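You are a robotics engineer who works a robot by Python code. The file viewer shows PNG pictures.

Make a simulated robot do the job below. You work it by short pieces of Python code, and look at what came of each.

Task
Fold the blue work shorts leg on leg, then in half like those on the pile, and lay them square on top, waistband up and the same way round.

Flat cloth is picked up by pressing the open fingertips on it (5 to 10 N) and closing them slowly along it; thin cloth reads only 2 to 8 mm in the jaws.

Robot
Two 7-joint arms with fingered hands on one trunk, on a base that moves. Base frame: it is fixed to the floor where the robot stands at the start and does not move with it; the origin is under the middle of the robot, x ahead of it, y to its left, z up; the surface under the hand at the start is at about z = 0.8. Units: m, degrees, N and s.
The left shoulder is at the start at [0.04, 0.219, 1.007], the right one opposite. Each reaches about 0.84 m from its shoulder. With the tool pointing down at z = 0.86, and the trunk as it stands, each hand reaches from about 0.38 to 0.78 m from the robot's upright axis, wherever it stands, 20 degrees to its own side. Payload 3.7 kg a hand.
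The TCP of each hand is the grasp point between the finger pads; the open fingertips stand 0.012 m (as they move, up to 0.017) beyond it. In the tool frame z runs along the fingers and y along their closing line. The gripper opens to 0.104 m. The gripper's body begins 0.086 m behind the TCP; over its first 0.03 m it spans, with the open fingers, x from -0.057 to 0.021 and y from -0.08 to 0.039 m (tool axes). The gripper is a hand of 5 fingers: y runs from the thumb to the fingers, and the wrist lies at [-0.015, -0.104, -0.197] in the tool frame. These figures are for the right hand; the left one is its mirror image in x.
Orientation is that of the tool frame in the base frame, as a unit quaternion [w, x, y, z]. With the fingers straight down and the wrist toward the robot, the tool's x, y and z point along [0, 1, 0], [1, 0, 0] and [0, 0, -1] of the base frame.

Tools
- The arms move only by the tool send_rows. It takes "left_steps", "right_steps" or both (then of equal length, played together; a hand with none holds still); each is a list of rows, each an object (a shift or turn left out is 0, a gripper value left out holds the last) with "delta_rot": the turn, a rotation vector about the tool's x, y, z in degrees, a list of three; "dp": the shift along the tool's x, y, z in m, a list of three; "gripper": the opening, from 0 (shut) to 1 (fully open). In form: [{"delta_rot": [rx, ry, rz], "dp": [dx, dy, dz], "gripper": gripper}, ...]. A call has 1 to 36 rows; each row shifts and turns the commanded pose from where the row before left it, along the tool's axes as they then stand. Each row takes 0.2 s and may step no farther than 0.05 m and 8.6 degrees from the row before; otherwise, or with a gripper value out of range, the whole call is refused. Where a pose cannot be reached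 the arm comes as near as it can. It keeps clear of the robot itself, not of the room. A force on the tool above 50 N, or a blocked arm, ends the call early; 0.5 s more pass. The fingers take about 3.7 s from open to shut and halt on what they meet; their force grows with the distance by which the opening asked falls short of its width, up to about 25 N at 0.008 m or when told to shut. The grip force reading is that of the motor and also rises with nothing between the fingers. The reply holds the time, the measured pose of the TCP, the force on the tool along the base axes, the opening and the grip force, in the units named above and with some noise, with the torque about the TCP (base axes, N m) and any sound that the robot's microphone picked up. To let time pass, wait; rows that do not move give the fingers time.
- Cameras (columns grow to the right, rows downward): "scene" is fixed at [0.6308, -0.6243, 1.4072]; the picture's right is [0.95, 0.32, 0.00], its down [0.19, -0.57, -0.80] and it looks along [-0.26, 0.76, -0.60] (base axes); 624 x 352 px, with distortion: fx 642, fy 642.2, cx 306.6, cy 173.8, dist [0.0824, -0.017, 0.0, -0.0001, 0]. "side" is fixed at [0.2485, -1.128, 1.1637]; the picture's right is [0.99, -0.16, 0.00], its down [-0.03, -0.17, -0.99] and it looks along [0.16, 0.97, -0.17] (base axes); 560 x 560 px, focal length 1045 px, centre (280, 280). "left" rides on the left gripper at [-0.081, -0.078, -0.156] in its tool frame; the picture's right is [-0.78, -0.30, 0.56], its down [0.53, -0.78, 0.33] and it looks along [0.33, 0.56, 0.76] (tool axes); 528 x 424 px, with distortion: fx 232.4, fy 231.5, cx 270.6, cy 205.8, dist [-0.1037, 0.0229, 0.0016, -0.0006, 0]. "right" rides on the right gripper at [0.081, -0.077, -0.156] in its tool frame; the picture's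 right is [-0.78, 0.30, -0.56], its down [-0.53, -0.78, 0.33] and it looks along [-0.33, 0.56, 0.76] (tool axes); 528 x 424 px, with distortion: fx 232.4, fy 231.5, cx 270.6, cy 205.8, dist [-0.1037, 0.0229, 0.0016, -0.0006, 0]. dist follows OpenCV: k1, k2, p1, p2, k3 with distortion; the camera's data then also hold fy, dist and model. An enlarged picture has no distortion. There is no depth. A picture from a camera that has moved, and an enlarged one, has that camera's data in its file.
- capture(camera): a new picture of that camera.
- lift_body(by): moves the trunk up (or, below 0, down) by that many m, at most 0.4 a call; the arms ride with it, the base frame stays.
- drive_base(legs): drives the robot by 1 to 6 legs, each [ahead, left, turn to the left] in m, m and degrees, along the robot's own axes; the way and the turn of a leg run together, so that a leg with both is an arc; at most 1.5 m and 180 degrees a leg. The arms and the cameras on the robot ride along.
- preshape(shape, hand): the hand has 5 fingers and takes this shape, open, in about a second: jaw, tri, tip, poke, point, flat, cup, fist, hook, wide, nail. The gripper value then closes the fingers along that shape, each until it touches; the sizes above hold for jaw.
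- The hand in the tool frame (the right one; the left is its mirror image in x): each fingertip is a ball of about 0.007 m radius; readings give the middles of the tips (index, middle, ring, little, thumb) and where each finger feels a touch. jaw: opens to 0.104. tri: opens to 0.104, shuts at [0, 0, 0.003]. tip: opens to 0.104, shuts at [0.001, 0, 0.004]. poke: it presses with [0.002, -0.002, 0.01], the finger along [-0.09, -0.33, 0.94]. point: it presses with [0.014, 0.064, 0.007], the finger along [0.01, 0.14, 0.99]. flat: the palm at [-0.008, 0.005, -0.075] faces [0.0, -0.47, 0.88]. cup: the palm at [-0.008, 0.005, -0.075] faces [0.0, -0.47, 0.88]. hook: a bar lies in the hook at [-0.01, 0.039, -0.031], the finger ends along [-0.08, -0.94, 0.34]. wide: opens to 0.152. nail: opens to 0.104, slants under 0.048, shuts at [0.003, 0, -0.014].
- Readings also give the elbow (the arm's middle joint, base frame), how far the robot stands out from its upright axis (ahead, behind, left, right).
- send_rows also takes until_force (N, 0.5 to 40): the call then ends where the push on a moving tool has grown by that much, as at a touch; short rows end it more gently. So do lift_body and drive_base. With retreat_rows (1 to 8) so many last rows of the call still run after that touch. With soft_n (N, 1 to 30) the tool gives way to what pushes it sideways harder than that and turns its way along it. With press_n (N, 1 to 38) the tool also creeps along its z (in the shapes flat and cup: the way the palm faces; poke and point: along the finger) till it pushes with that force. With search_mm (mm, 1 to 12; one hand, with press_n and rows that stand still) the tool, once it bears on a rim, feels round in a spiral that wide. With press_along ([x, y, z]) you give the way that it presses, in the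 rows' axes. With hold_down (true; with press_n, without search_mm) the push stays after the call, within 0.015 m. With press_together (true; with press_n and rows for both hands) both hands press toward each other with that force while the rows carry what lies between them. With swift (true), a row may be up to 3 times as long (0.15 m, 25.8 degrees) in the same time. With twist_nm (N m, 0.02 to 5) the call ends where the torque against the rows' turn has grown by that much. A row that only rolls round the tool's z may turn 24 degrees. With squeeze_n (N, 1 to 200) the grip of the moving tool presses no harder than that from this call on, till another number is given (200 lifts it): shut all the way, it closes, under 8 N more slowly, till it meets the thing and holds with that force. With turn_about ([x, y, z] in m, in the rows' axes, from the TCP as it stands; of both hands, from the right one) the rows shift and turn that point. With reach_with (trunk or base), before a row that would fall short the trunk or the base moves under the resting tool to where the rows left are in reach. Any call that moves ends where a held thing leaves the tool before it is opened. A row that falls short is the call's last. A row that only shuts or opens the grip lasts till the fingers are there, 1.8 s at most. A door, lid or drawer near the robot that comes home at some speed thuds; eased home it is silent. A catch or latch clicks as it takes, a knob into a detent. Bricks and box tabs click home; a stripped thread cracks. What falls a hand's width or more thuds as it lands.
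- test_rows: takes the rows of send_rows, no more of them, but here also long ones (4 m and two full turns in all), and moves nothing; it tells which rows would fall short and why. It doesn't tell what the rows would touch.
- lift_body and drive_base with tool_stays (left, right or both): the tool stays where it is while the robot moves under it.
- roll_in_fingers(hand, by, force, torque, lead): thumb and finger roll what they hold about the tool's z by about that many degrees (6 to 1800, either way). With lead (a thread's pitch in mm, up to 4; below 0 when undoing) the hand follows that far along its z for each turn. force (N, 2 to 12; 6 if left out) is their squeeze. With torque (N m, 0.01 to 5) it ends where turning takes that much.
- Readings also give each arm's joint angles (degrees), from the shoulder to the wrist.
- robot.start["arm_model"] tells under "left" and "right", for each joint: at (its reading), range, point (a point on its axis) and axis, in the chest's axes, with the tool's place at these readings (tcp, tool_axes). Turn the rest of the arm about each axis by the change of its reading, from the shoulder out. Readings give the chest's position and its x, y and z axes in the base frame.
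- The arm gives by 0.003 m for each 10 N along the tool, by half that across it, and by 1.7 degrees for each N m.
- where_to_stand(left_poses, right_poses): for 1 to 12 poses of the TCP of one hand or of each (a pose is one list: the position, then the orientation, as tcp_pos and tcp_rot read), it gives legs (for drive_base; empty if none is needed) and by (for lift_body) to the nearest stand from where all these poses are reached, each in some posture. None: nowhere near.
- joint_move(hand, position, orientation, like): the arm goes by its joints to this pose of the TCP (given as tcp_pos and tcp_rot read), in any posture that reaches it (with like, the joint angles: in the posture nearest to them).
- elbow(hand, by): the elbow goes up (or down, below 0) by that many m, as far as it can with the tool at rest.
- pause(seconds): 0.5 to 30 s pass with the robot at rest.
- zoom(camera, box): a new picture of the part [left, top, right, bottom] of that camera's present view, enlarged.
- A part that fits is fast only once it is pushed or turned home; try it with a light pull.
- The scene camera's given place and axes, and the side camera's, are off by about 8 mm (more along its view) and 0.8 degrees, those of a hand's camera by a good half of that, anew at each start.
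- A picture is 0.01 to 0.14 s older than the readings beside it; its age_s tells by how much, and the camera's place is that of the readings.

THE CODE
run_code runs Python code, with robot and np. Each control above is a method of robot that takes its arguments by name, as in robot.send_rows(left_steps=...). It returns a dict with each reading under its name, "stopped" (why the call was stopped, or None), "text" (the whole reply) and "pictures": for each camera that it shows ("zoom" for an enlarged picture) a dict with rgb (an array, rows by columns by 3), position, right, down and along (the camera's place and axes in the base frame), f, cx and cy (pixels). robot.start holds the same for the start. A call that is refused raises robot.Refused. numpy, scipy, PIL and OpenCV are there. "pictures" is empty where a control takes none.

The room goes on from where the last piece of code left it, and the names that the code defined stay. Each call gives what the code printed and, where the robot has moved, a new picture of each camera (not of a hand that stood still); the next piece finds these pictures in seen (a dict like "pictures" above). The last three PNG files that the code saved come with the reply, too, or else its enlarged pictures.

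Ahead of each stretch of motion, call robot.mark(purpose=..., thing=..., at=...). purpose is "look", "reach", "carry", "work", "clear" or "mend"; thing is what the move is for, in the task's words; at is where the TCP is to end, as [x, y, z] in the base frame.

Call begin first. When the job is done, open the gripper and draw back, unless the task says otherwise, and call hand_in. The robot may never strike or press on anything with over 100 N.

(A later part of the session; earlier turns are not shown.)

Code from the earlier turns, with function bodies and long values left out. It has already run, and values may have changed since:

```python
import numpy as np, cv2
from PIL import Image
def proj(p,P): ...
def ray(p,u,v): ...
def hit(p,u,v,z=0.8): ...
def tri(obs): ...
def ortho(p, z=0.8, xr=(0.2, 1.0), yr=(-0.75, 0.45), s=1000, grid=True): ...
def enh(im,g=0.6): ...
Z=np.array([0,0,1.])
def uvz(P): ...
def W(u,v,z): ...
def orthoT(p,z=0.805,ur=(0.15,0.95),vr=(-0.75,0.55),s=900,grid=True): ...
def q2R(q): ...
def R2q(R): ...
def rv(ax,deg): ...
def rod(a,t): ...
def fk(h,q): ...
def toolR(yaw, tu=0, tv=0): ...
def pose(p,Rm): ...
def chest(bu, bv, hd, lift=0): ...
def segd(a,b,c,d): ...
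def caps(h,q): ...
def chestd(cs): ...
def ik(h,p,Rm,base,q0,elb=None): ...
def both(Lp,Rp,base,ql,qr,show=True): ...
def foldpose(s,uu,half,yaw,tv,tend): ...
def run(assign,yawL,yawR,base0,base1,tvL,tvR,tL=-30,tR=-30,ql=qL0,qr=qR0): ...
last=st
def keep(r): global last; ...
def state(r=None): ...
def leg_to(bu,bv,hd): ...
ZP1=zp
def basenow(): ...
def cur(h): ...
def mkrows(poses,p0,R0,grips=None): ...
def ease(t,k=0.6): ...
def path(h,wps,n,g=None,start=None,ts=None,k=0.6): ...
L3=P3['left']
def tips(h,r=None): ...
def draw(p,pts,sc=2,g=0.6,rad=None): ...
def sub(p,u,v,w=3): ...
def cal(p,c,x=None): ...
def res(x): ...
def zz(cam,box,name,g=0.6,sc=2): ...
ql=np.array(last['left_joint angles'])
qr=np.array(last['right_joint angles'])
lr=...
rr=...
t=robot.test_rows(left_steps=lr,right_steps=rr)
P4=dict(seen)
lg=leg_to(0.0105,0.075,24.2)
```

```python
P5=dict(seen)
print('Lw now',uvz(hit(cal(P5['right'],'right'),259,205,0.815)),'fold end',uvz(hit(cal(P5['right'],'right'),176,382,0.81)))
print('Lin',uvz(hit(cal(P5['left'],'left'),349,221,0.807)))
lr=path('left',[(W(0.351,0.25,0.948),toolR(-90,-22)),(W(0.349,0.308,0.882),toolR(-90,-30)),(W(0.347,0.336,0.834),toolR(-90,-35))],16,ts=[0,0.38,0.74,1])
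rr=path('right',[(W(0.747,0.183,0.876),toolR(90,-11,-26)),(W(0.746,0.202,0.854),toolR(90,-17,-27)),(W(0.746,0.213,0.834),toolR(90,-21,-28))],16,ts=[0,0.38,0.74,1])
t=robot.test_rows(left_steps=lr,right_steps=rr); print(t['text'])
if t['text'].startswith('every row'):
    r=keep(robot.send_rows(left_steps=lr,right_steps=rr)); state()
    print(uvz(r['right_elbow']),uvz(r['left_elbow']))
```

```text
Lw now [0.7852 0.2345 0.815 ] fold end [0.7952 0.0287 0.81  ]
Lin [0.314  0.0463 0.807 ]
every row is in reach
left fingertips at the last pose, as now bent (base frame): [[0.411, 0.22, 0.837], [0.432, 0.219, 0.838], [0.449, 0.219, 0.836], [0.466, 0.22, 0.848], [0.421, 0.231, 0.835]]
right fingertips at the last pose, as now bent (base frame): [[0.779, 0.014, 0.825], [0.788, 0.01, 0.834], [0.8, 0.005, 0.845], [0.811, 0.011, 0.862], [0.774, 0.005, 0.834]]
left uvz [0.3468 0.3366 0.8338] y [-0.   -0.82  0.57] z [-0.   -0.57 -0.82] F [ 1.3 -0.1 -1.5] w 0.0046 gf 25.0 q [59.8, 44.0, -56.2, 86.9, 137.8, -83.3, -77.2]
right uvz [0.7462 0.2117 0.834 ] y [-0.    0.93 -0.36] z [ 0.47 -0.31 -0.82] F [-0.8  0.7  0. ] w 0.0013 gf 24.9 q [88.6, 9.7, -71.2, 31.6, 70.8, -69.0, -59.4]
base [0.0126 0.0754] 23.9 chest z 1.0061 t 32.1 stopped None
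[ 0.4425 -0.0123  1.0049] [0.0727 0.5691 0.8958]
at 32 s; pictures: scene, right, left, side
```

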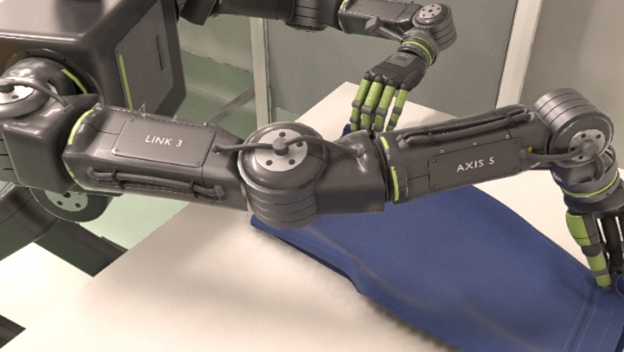

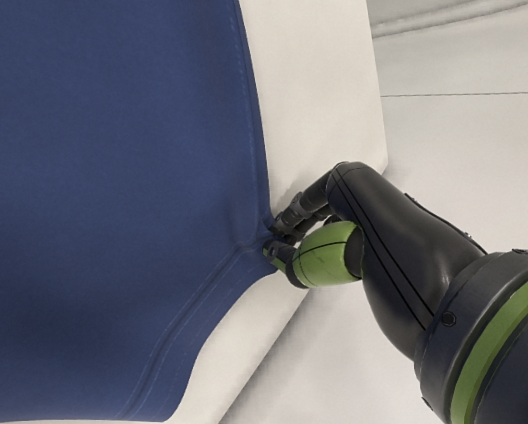

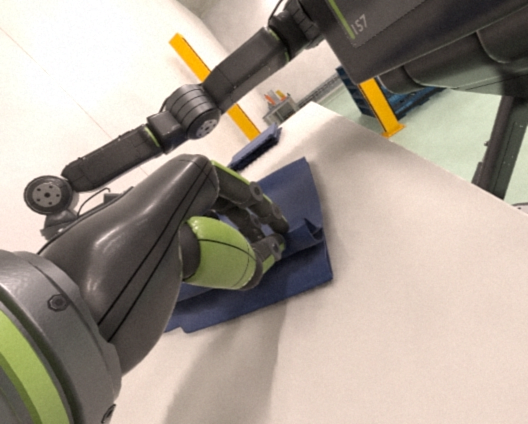

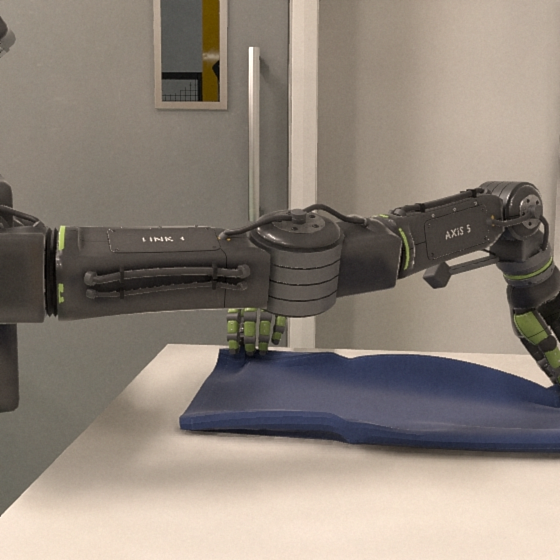

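```python
P6=dict(seen)
ZL6=zz('left',[160,140,360,340],'z1.png',sc=2,g=0.5)
ZD6=zz('side',[170,320,400,470],'z2.png',sc=2,g=0.7)
Image.fromarray(orthoT(cal(P6['right'],'right'),z=0.815,ur=(0.4,0.9),vr=(-0.1,0.45),s=1600)).save('z3.png')
```

```text
at 32 s; pictures: z1.png, z2.png, z3.png
```

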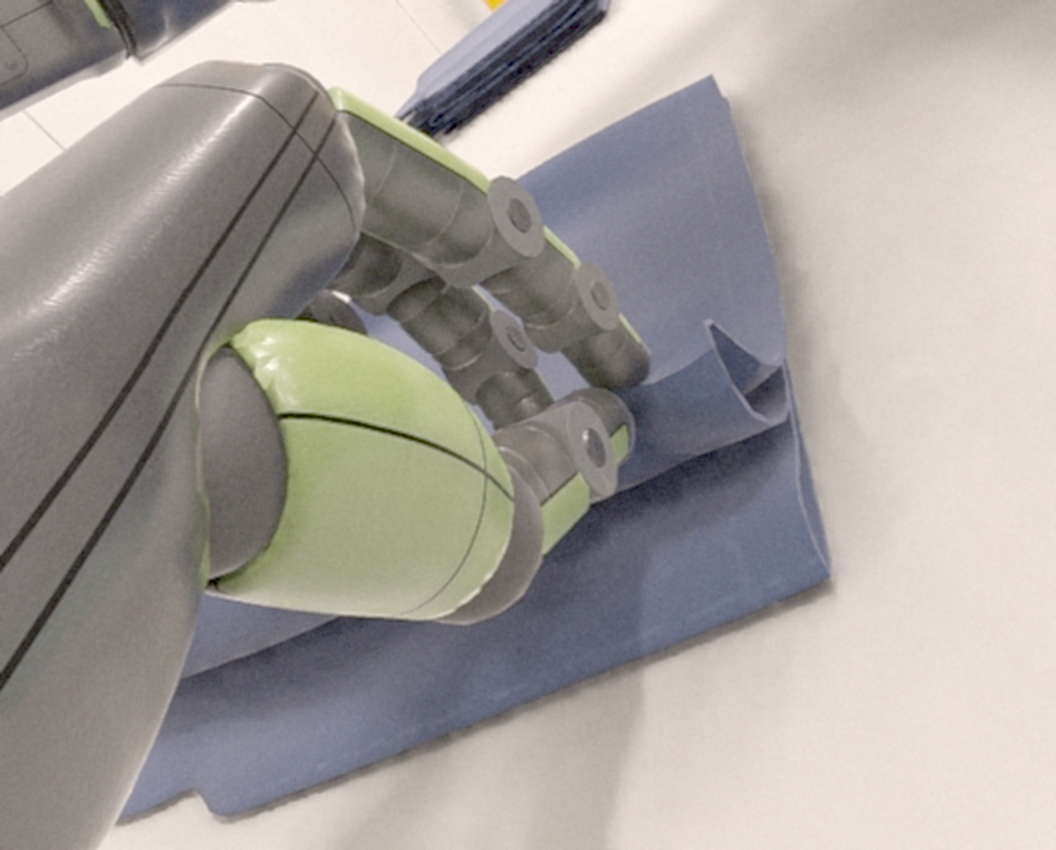

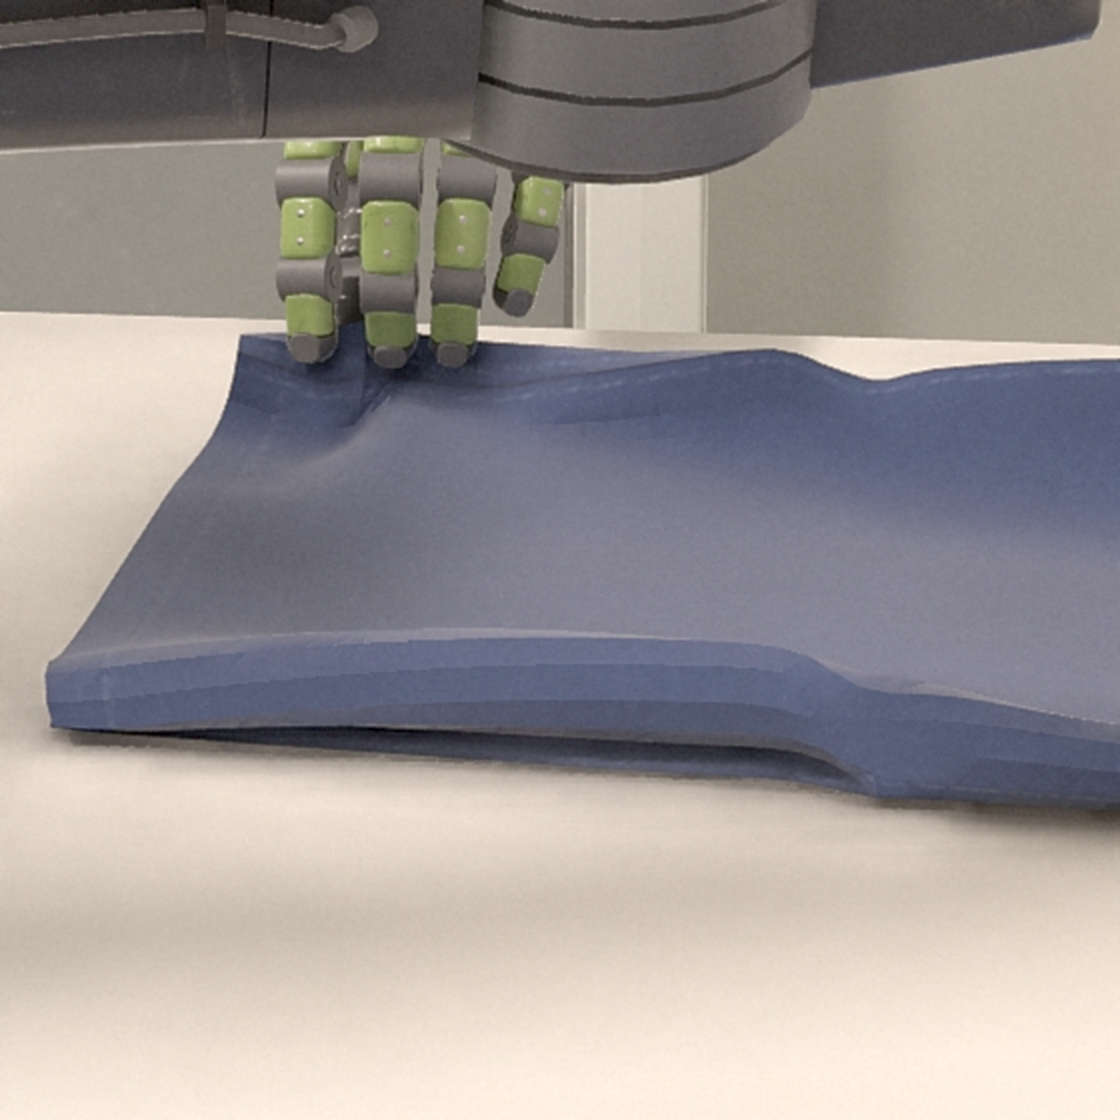

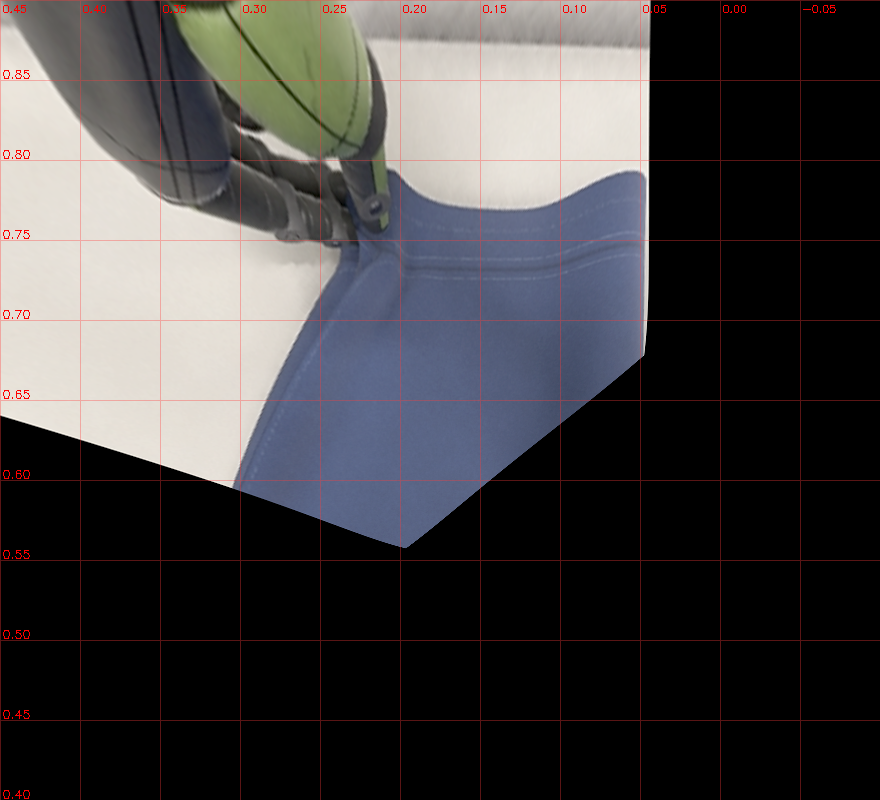

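```python
cL=cal(ZL6,'left'); cD=cal(ZD6,'side'); cS=cal(P6['scene'],'scene')
X,e=tri([(cL,712/2,75/2),(cD,48/2,662/2)]); print('top inner hem (upper)',uvz(X),e)
X,e=tri([(cL,727/2,98/2),(cD,50/2,727/2),(cS,251,224)]); print('inner hem (lower)',uvz(X),e)
X,e=tri([(cL,710/2,320/2),(cD,241/2,335/2)]); print('top outer hem',uvz(X),e)
print('low outer hem',uvz(hit(cL,830/2,575/2,0.808)))
print('crotch',uvz(hit(cD,875/2,795/2,0.803)),uvz(hit(cS,357,292,0.803)))
```

```text
top inner hem (upper) [0.3069 0.1013 0.8152] [0.003906490693302325, 0.003906490693302198]
inner hem (lower) [0.3077 0.0868 0.8021] [0.00660434881714431, 0.0029226779193222163, 0.004506625574448376]
top outer hem [0.3106 0.3339 0.8388] [0.0011992949381194845, 0.0011992949381195825]
low outer hem [0.3127 0.3731 0.808 ]
crotch [0.4962 0.0621 0.803 ] [0.4953 0.0574 0.803 ]
at 32 s; pictures: none, as the robot has not moved
```

```python
def seq(h,segs):
    # segs: list of (waypoints, n, (g0,g1) or None, k)
    rows=[]; s=cur(h)
    for wps,n,g,k in segs:
        rows+=path(h,wps,n,g=g,start=s,k=k); s=wps[-1]
    return rows
lr=seq('left',[([(W(0.346,0.346,0.833),toolR(-90,-33))],7,(0.04,0.36),0),
               ([(W(0.346,0.385,0.843),toolR(-90,-28)),(W(0.37,0.42,0.93),toolR(-80,-10,-10))],12,(0.36,0.5),0.5)])
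rr=seq('right',[([(W(0.746,0.221,0.833),toolR(90,-19,-28))],7,(0.04,0.36),0),
               ([(W(0.742,0.255,0.845),toolR(90,-13,-28)),(W(0.69,0.28,0.93),toolR(97,0,-26))],12,(0.36,0.5),0.5)])
t=robot.test_rows(left_steps=lr,right_steps=rr); print(t['text'])
if t['text'].startswith('every row'):
    robot.mark(purpose='clear',thing='blue work shorts',at=[float(a) for a in W(0.37,0.42,0.93)])
    r=keep(robot.send_rows(left_steps=lr,right_steps=rr)); state()
```

```text
every row is in reach
left fingertips at the last pose, as now bent (base frame): [[0.457, 0.292, 0.926], [0.479, 0.295, 0.931], [0.495, 0.299, 0.934], [0.509, 0.298, 0.949], [0.465, 0.305, 0.931]]
right fingertips at the last pose, as now bent (base frame): [[0.742, 0.098, 0.924], [0.752, 0.091, 0.932], [0.764, 0.085, 0.942], [0.774, 0.087, 0.959], [0.739, 0.086, 0.929]]
left uvz [0.3698 0.4195 0.9297] y [ 0.17 -0.96  0.21] z [ 0.18 -0.18 -0.97] F [ 0.1 -0.1 -0.2] w 0.0512 gf 0.1 q [80.6, 50.1, -57.4, 89.3, 123.9, -85.5, -62.0]
right uvz [0.6895 0.281  0.9303] y [-0.1   0.99 -0.06] z [ 0.44 -0.01 -0.9 ] F [0.2 0.1 0.1] w 0.051 gf 0.0 q [92.1, 13.8, -64.3, 47.0, 79.8, -69.4, -51.1]
base [0.0126 0.0754] 23.9 chest z 1.0053 t 36.9 stopped None
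at 37 s; pictures: scene, right, left, side
```

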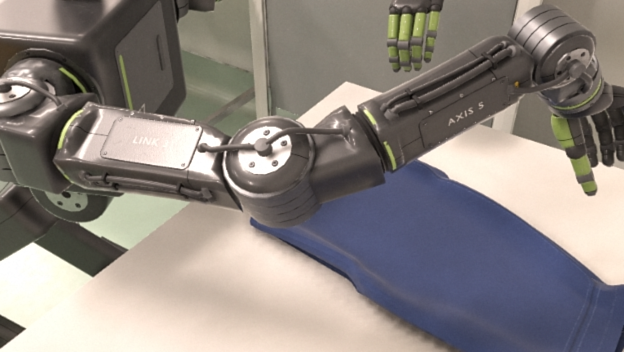

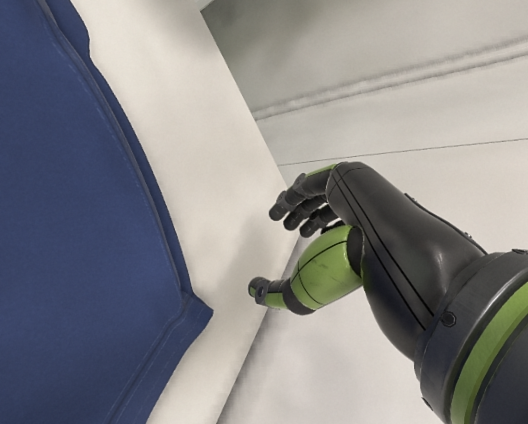

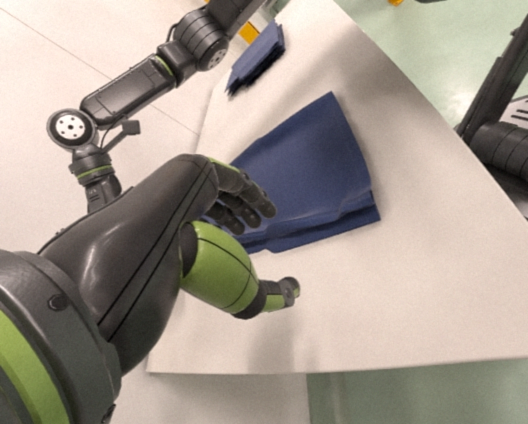

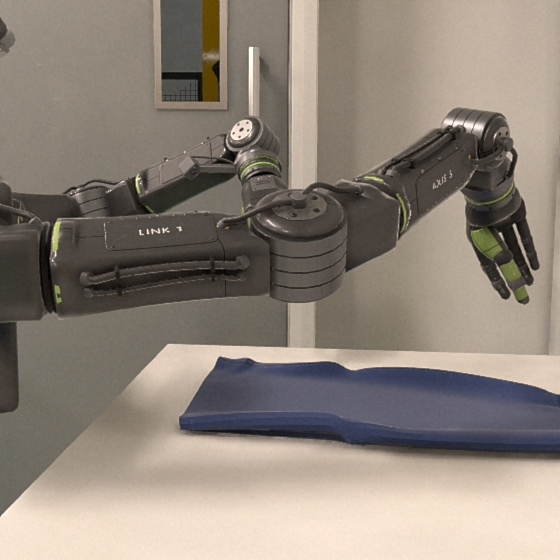

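```python
P7=dict(seen)
ZL7=zz('left',[220,80,400,280],'z1.png',sc=2,g=0.5)
ZD7=zz('side',[200,330,360,410],'z2.png',sc=1.5,g=0.7)
Image.fromarray(orthoT(cal(P7['right'],'right'),z=0.815,ur=(0.4,0.9),vr=(0.05,0.55),s=1700)).save('z3.png')
```

```text
at 37 s; pictures: z1.png, z2.png, z3.png
```

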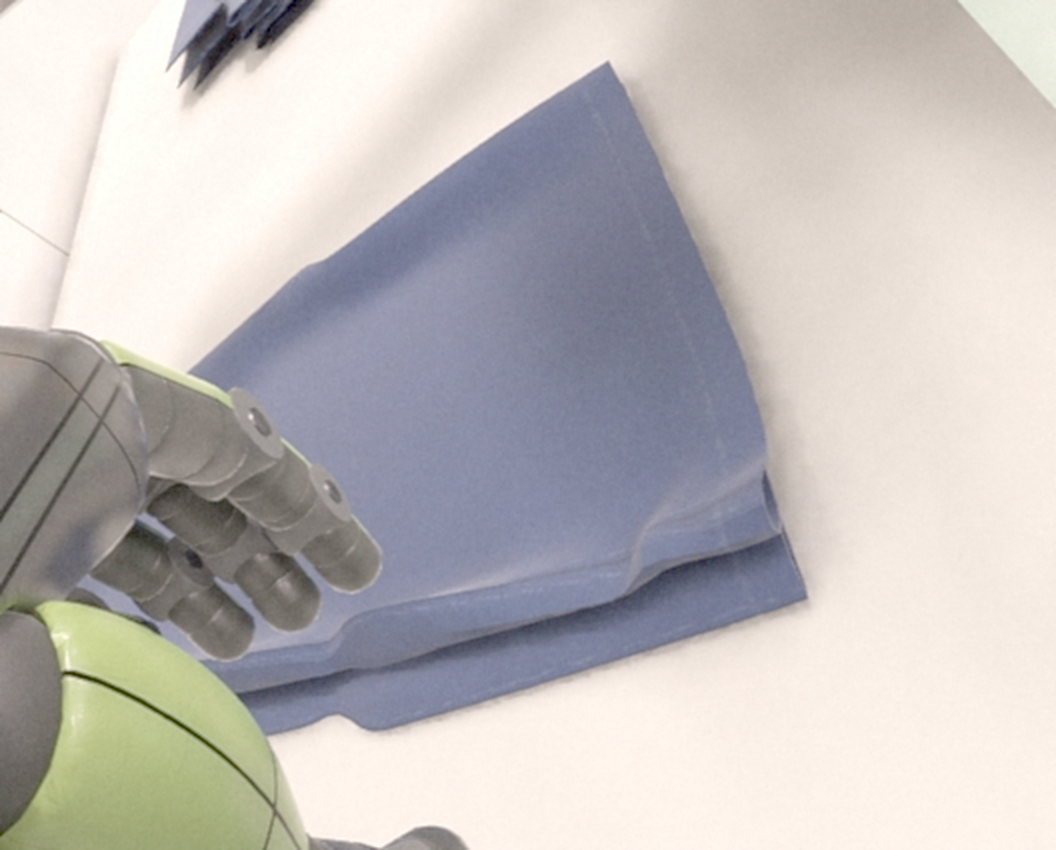

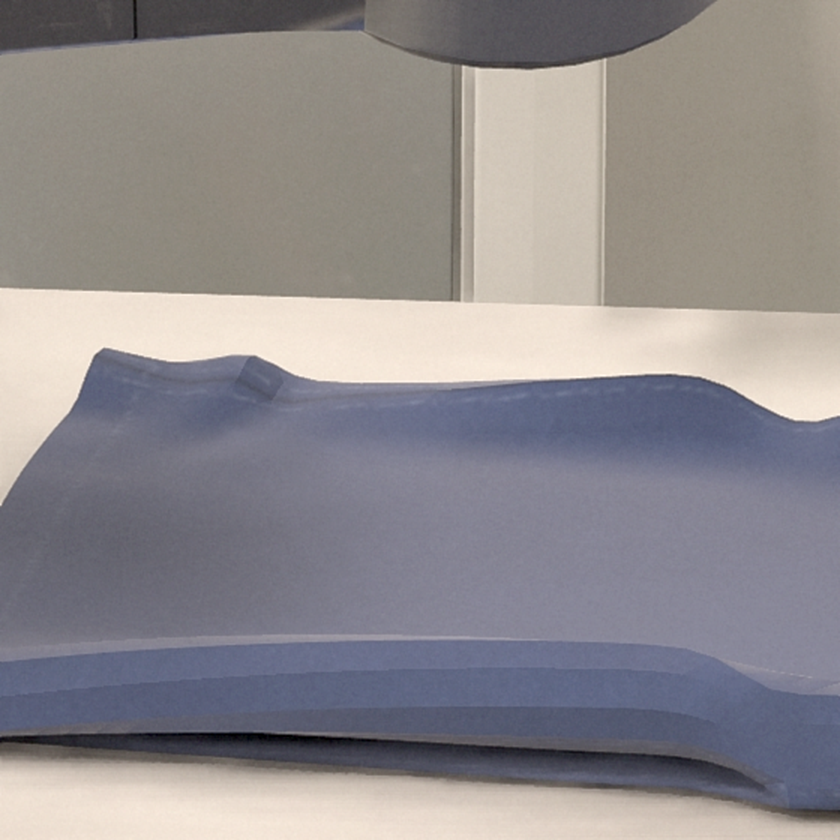

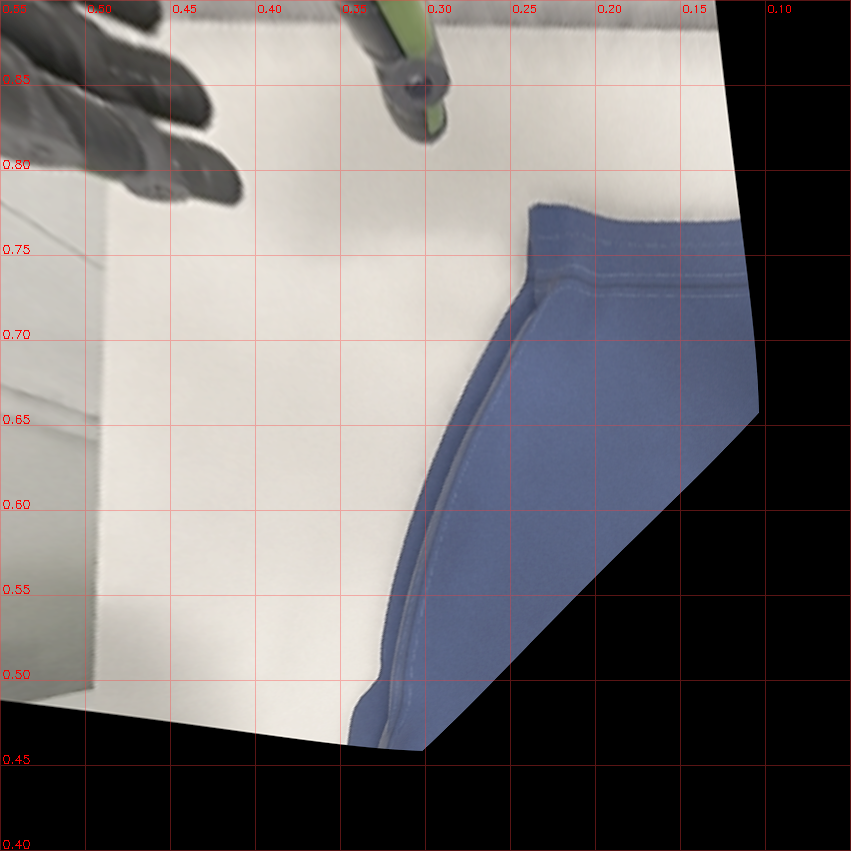

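```python
cL=cal(ZL7,'left'); cD=cal(ZD7,'side')
X,e=tri([(cL,765/2,470/2),(cD,96/1.5,360/1.5)]); print('top seam hem',uvz(X),e)
X,e=tri([(cL,781/2,512/2),(cD,105/1.5,348/1.5)]); print('top bulge hem',uvz(X),e)
X,e=tri([(cL,632/2,572/2),(cD,252/1.5,357/1.5)]); print('kink',uvz(X),e)
X,e=tri([(cL,355/2,617/2),(cD,700/1.5,380/1.5)]); print('notch top',uvz(X),e)
print('low outer hem',uvz(hit(cL,806/2,598/2,0.807)),'low notch',uvz(hit(cL,372/2,730/2,0.807)))
print('top edge',uvz(hit(cL,778/2,533/2,0.815)),uvz(hit(cL,500/2,628/2,0.815)))
print('inner',uvz(hit(cL,609/2,62/2,0.818)),uvz(hit(cL,622/2,83/2,0.806)))
zz('left',[330,160,400,240],'z1.png',sc=1.5,g=0.45);
zz('left',[210,10,300,110],'z2.png',sc=1.5,g=0.45);
```

```text
top seam hem [0.3082 0.3376 0.8243] [0.0012741353562481723, 0.0012741353562481573]
top bulge hem [0.3081 0.3524 0.8239] [0.001407357062975112, 0.0014073570629750815]
kink [0.3504 0.3495 0.8246] [0.00493349892840164, 0.004933498928401534]
notch top [0.4655 0.3168 0.8297] [0.002791138541836074, 0.0027911385418359896]
low outer hem [0.3158 0.3705 0.807 ] low notch [0.4846 0.3516 0.807 ]
top edge [0.3146 0.3526 0.815 ] [0.4127 0.3403 0.815 ]
inner [0.311 0.099 0.818] [0.3121 0.0996 0.806 ]
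at 37 s; pictures: z1.png, z2.png
```

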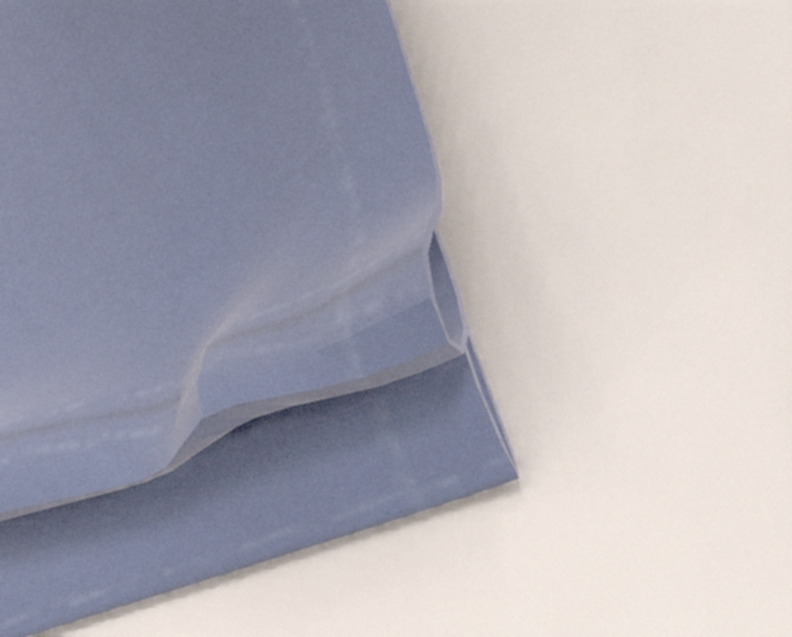

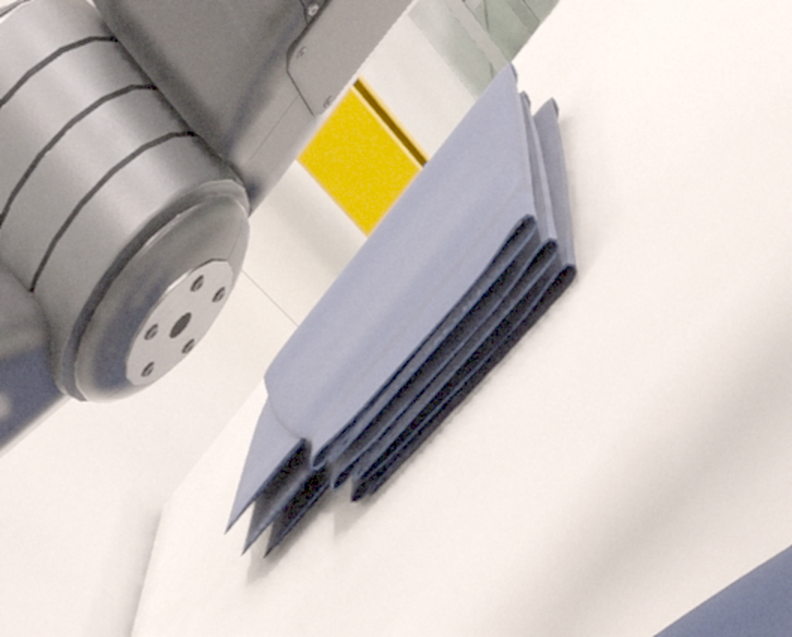

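```python
ZP7=robot.zoom(camera='left',box=[210,10,300,110])['pictures']['zoom']; cP=cal(ZP7,'left')
for nm,uv,zs in [('hem out top',(228,531),[0.82,0.825,0.83]),('hem out mid',(244,553),[0.81,0.815]),('hem out bot',(267,555),[0.8,0.803]),('waist out top',(315,466),[0.826,0.832]),('waist out bot',(357,499),[0.802,0.806]),('waist in top',(531,217),[0.833,0.836]),('waist in bot',(576,268),[0.803,0.807]),('fold in top',(511,66),[0.833,0.838]),('fold in bot',(556,101),[0.803,0.81]),('fold out top',(266,378),[0.833,0.838])]:
    print(nm,[uvz(hit(cP,uv[0]/1.5,uv[1]/1.5,z)) for z in zs])
cZ=cal(ZP1,'right')
for nm,a,b in [('waist out top',(542,306),(315,466)),('waist in top',(72,750),(531,217)),('waist in bot',(64,711),(576,268)),('fold out top',(940,587),(266,378))]:
    X,e=tri([(cZ,a[0]/2,a[1]/2),(cP,b[0]/1.5,b[1]/1.5)]); print(nm,uvz(X),np.round(e,4))
X,e=tri([(cP,511/1.5,66/1.5),(cal(L3,'left'),206,92)]); print('fold in top',uvz(X),e)
X,e=tri([(cP,556/1.5,101/1.5),(cal(L3,'left'),223,101)]); print('fold in bot',uvz(X),e)
Image.fromarray(orthoT(cZ,z=0.833,ur=(0.3,0.75),vr=(-0.7,-0.25),s=1800)).save('z3.png')
```

```text
hem out top [array([ 0.7193, -0.464 ,  0.82  ]), array([ 0.7093, -0.4433,  0.825 ]), array([ 0.6992, -0.4225,  0.83  ])]
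hem out mid [array([ 0.7086, -0.4307,  0.81  ]), array([ 0.6992, -0.4115,  0.815 ])]
hem out bot [array([ 0.6927, -0.4192,  0.8   ]), array([ 0.6874, -0.4082,  0.803 ])]
waist out top [array([ 0.6003, -0.3721,  0.826 ]), array([ 0.5911, -0.349 ,  0.832 ])]
waist out bot [array([ 0.585 , -0.3398,  0.802 ]), array([ 0.5797, -0.3264,  0.806 ])]
waist in top [array([ 0.3995, -0.3322,  0.833 ]), array([ 0.3975, -0.3208,  0.836 ])]
waist in bot [array([ 0.3954, -0.3138,  0.803 ]), array([ 0.3931, -0.3007,  0.807 ])]
fold in top [array([ 0.3977, -0.6005,  0.833 ]), array([ 0.3944, -0.5754,  0.838 ])]
fold in bot [array([ 0.3866, -0.5779,  0.803 ]), array([ 0.3828, -0.5477,  0.81  ])]
fold out top [array([ 0.671 , -0.6157,  0.833 ]), array([ 0.6615, -0.5903,  0.838 ])]
waist out top [ 0.5863 -0.3498  0.8311] [0.0049 0.0049]
waist in top [ 0.3939 -0.3378  0.8336] [0.0068 0.0068]
waist in bot [ 0.3919 -0.3348  0.7988] [0.0073 0.0073]
fold out top [ 0.6655 -0.6237  0.8304] [0.0081 0.0081]
fold in top [ 0.4059 -0.6707  0.8182] [0.0014549890819796232, 0.0014549890819796508]
fold in bot [ 0.3943 -0.6598  0.7828] [0.0028005539899357947, 0.002800553989935649]
at 37 s; pictures: z3.png
```

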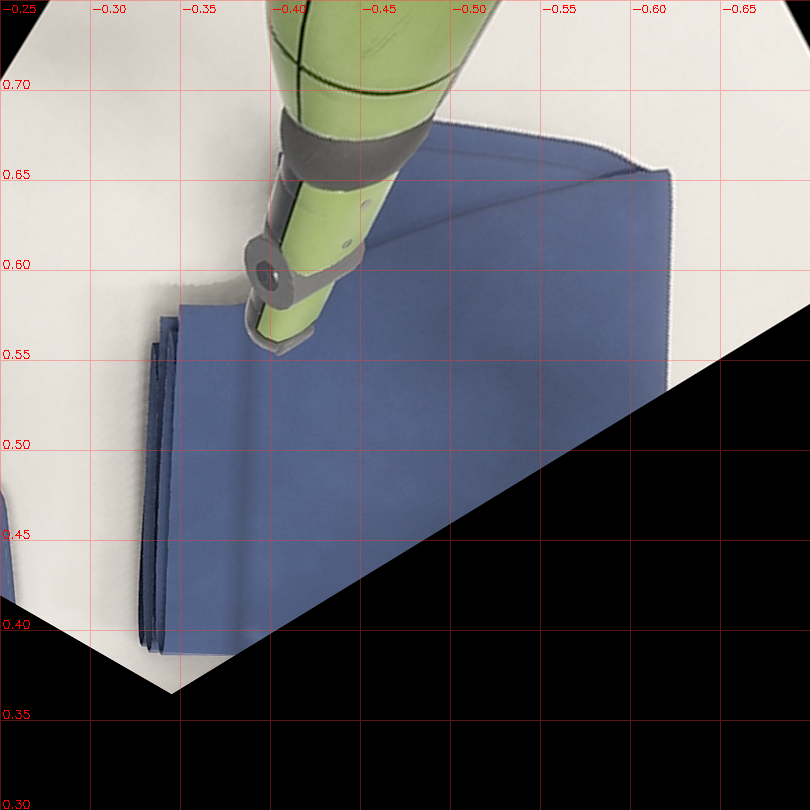

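```python
ql=np.array(last['left_joint angles']); qr=np.array(last['right_joint angles'])
for b in [(0.03,0.12,0),(0.03,0.12,-2),(0.04,0.12,-2)]:
    both((W(0.745,0.225,0.815),toolR(-90,-3,-28)),(W(0.745,0.055,0.815),toolR(90,3,-28)),b,ql,qr)
lg=leg_to(0.035,0.12,-1); print(lg)
robot.mark(purpose='reach',thing='blue work shorts',at=[float(a) for a in W(0.745,0.225,0.815)])
r=keep(robot.drive_base(legs=[lg])); state()
```

```text
L [ 81.  14. -63.  32. 100. -63. -91.] 0mm 0d ch0.08 R [ 80.   9. -56.  31.  91. -63. -88.] 0mm 0d ch0.07 arms 0.08
L [ 80.  19. -63.  38.  99. -62. -88.] 0mm 0d ch0.08 R [ 82.   3. -56.  22.  93. -63. -93.] 0mm 0d ch0.06 arms 0.08
L [ 79.  21. -64.  45.  99. -61. -84.] 0mm 0d ch0.09 R [ 80.   7. -57.  33.  91. -62. -87.] 0mm 0d ch0.06 arms 0.08
[0.031043796586718603, 0.03956628623733289, -24.9]
left uvz [0.503  0.2825 0.9297] y [-0.25 -0.95  0.21] z [ 0.08 -0.23 -0.97] F [ 0.1  0.  -0.2] w 0.0512 gf 0.1 q [80.5, 50.2, -57.4, 89.5, 123.9, -85.4, -61.9]
right uvz [0.736  0.023  0.9298] y [ 0.32  0.95 -0.06] z [ 0.4  -0.19 -0.9 ] F [-0.2  0.   0. ] w 0.051 gf 0.1 q [92.0, 13.9, -64.3, 47.0, 79.8, -69.4, -51.1]
base [0.037  0.1243] -0.7 chest z 1.0056 t 39.1 stopped None
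at 39 s; pictures: scene, right, left, side
```

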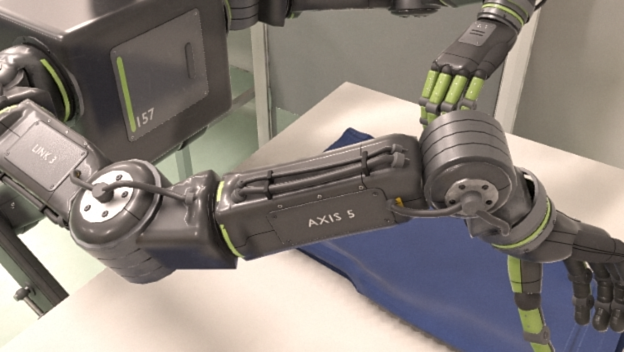

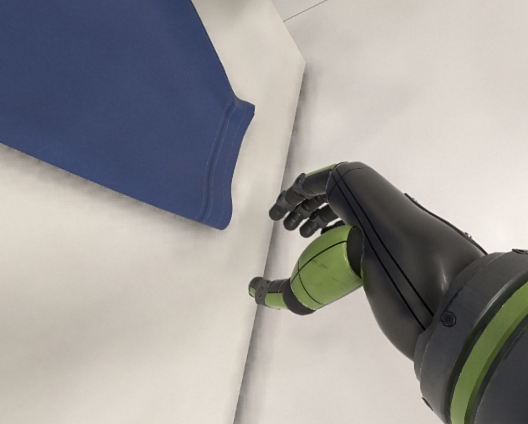

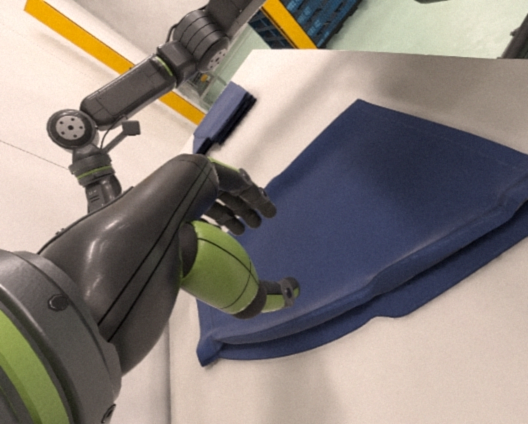

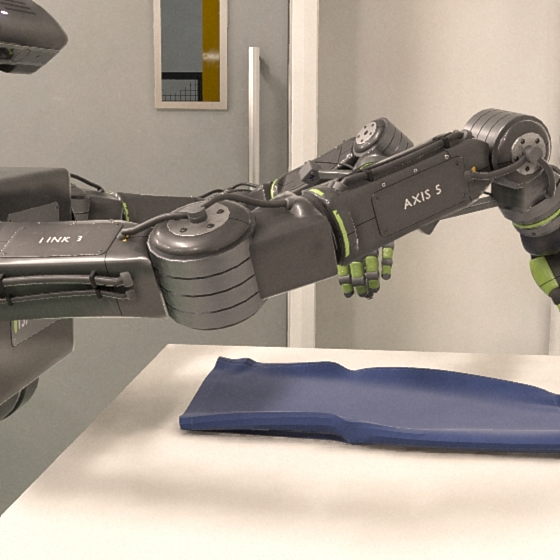

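```python
P8=dict(seen)
ZL8=zz('left',[180,300,270,380],'z1.png',sc=1.5,g=0.45)
ZR8=zz('right',[170,80,280,240],'z2.png',sc=2,g=0.5)
Image.fromarray(orthoT(cal(P8['right'],'right'),z=0.812,ur=(0.5,0.9),vr=(-0.05,0.35),s=2000)).save('z3.png')
```

```text
at 39 s; pictures: z1.png, z2.png, z3.png
```

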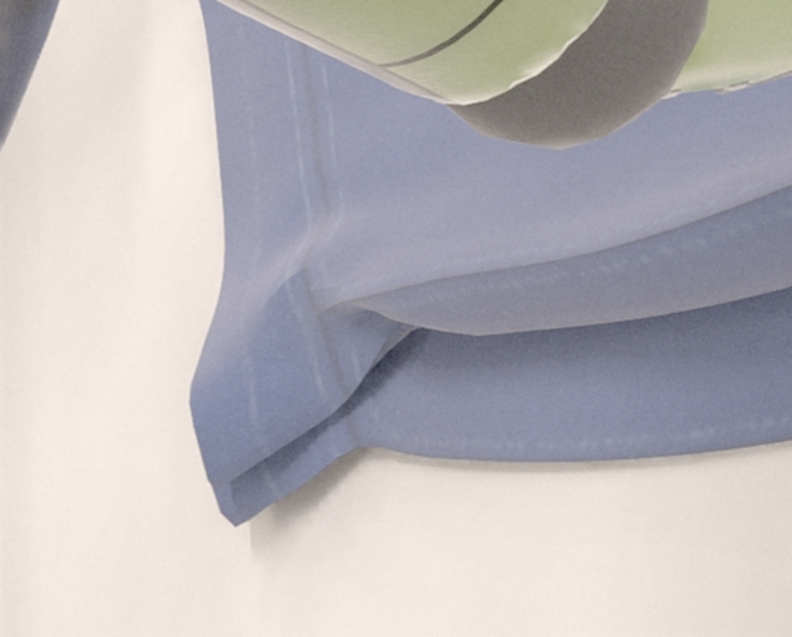

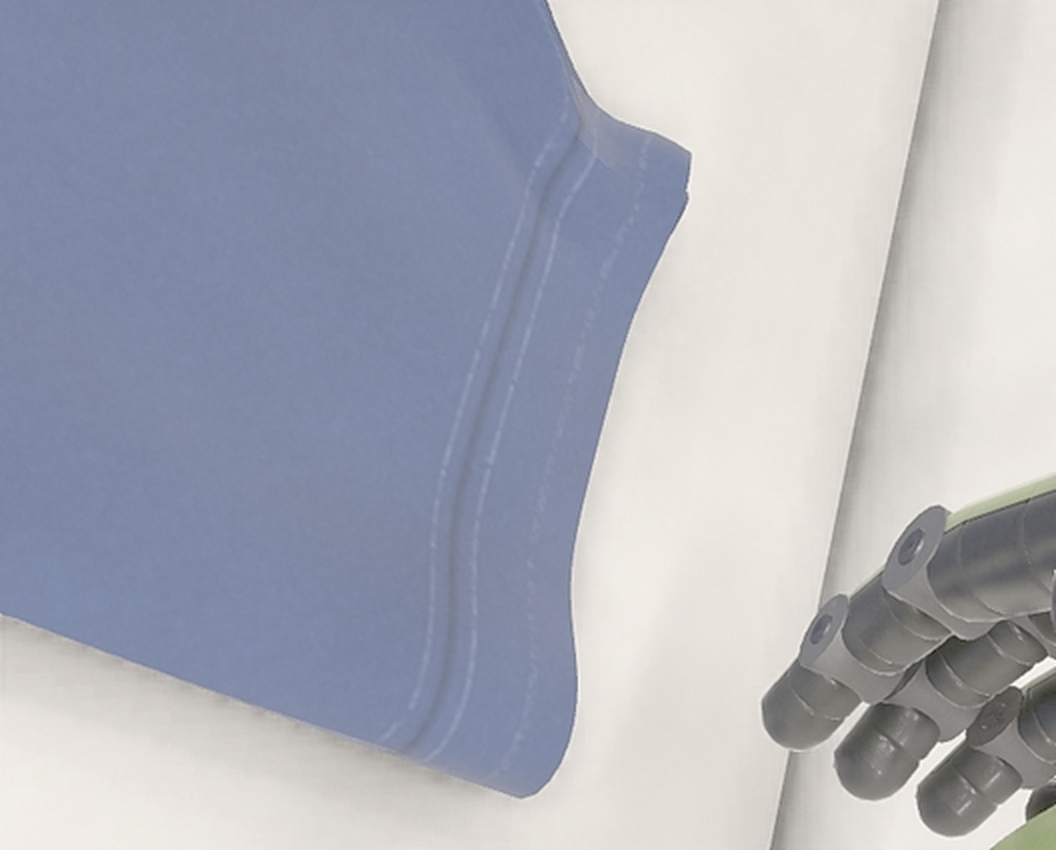

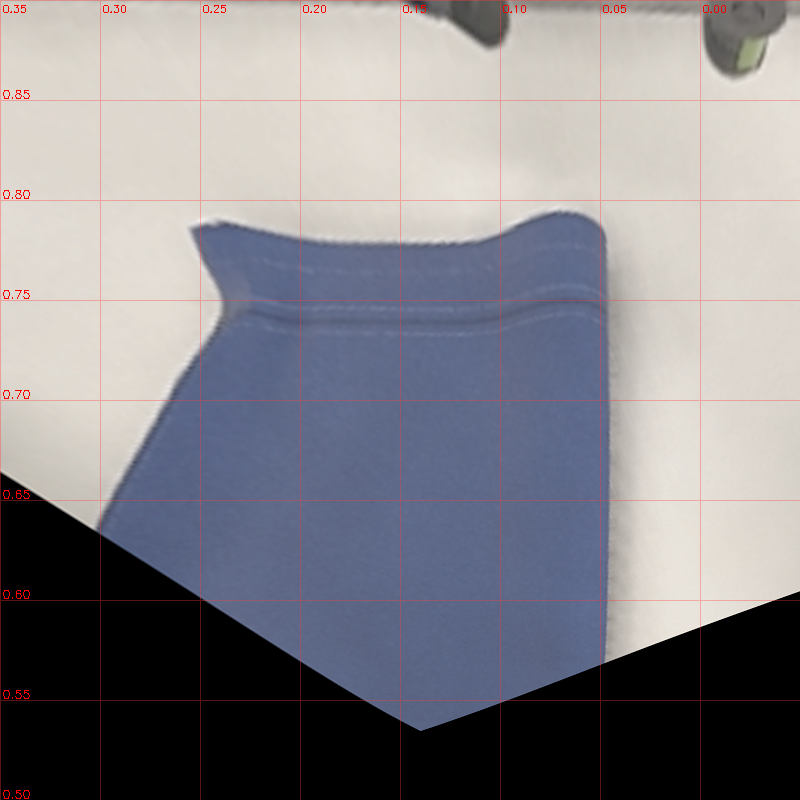

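```python
RL=toolR(-90,-7,-28); RR=toolR(90,7,-28)
lr=path('left',[(W(0.67,0.245,0.905),toolR(-94,-8,-20)),(W(0.745,0.224,0.852),RL)],15,g=(0.5,0.51))
rr=path('right',[(W(0.745,0.061,0.852),RR)],15,g=(0.5,0.51))
t=robot.test_rows(left_steps=lr,right_steps=rr); print(t['text'])
l2=mkrows([(W(0.749,0.222,0.815),RL),(W(0.749,0.198,0.815),toolR(-90,-12,-28))],W(0.745,0.224,0.852),RL)
r2=mkrows([(W(0.749,0.063,0.815),RR),(W(0.749,0.087,0.815),toolR(90,12,-28))],W(0.745,0.061,0.852),RR)
l2[-1]['gripper']=0; r2[-1]['gripper']=0
t2=robot.test_rows(left_steps=lr+l2,right_steps=rr+r2); print(t2['text'])
if t['text'].startswith('every row') and t2['text'].startswith('every row'):
    r=keep(robot.send_rows(left_steps=lr,right_steps=rr)); state()
    ZR9=robot.zoom(camera='right',box=[190,150,340,320])['pictures']['zoom']
    ZL9=robot.zoom(camera='left',box=[220,150,370,320])['pictures']['zoom']
    for h,zp in [('right',ZR9),('left',ZL9)]:
        T=tips(h); pts=[(x,(255,0,0)) for x in T]+[(np.array([x[0],x[1],0.809]),(255,255,0)) for x in T[[0,4]]]
        Image.fromarray(draw(cal(zp,h),pts)).save(f'z_{h}.png')
```

```text
every row is in reach
left fingertips at the last pose, as now bent (base frame): [[0.766, -0.015, 0.85], [0.781, -0.018, 0.858], [0.793, -0.021, 0.87], [0.801, -0.022, 0.888], [0.789, 0.049, 0.846]]
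right fingertips at the last pose, as now bent (base frame): [[0.739, -0.107, 0.849], [0.754, -0.112, 0.858], [0.767, -0.117, 0.869], [0.774, -0.118, 0.887], [0.727, -0.173, 0.845]]
every row is in reach
left fingertips at the last pose, as now bent (base frame): [[0.763, -0.041, 0.816], [0.778, -0.043, 0.824], [0.79, -0.045, 0.835], [0.799, -0.045, 0.853], [0.786, 0.022, 0.806]]
right fingertips at the last pose, as now bent (base frame): [[0.75, -0.083, 0.815], [0.765, -0.089, 0.824], [0.777, -0.095, 0.835], [0.784, -0.097, 0.853], [0.738, -0.148, 0.806]]
left uvz [0.746  0.224  0.8521] y [-0.   -0.99  0.12] z [ 0.47 -0.11 -0.87] F [-0.7 -1.   0.6] w 0.0527 gf 0.1 q [81.7, 20.0, -60.5, 42.6, 100.4, -63.9, -84.4]
right uvz [0.7454 0.0611 0.8518] y [-0.    0.99  0.12] z [ 0.47  0.11 -0.88] F [-0.1  0.3  0.2] w 0.0527 gf 0.1 q [81.1, 10.2, -53.8, 36.9, 92.0, -64.5, -83.3]
base [0.037  0.1243] -0.7 chest z 1.005 t 42.7 stopped None
at 43 s; pictures: scene, right, left, side, z_right.png, z_left.png
```

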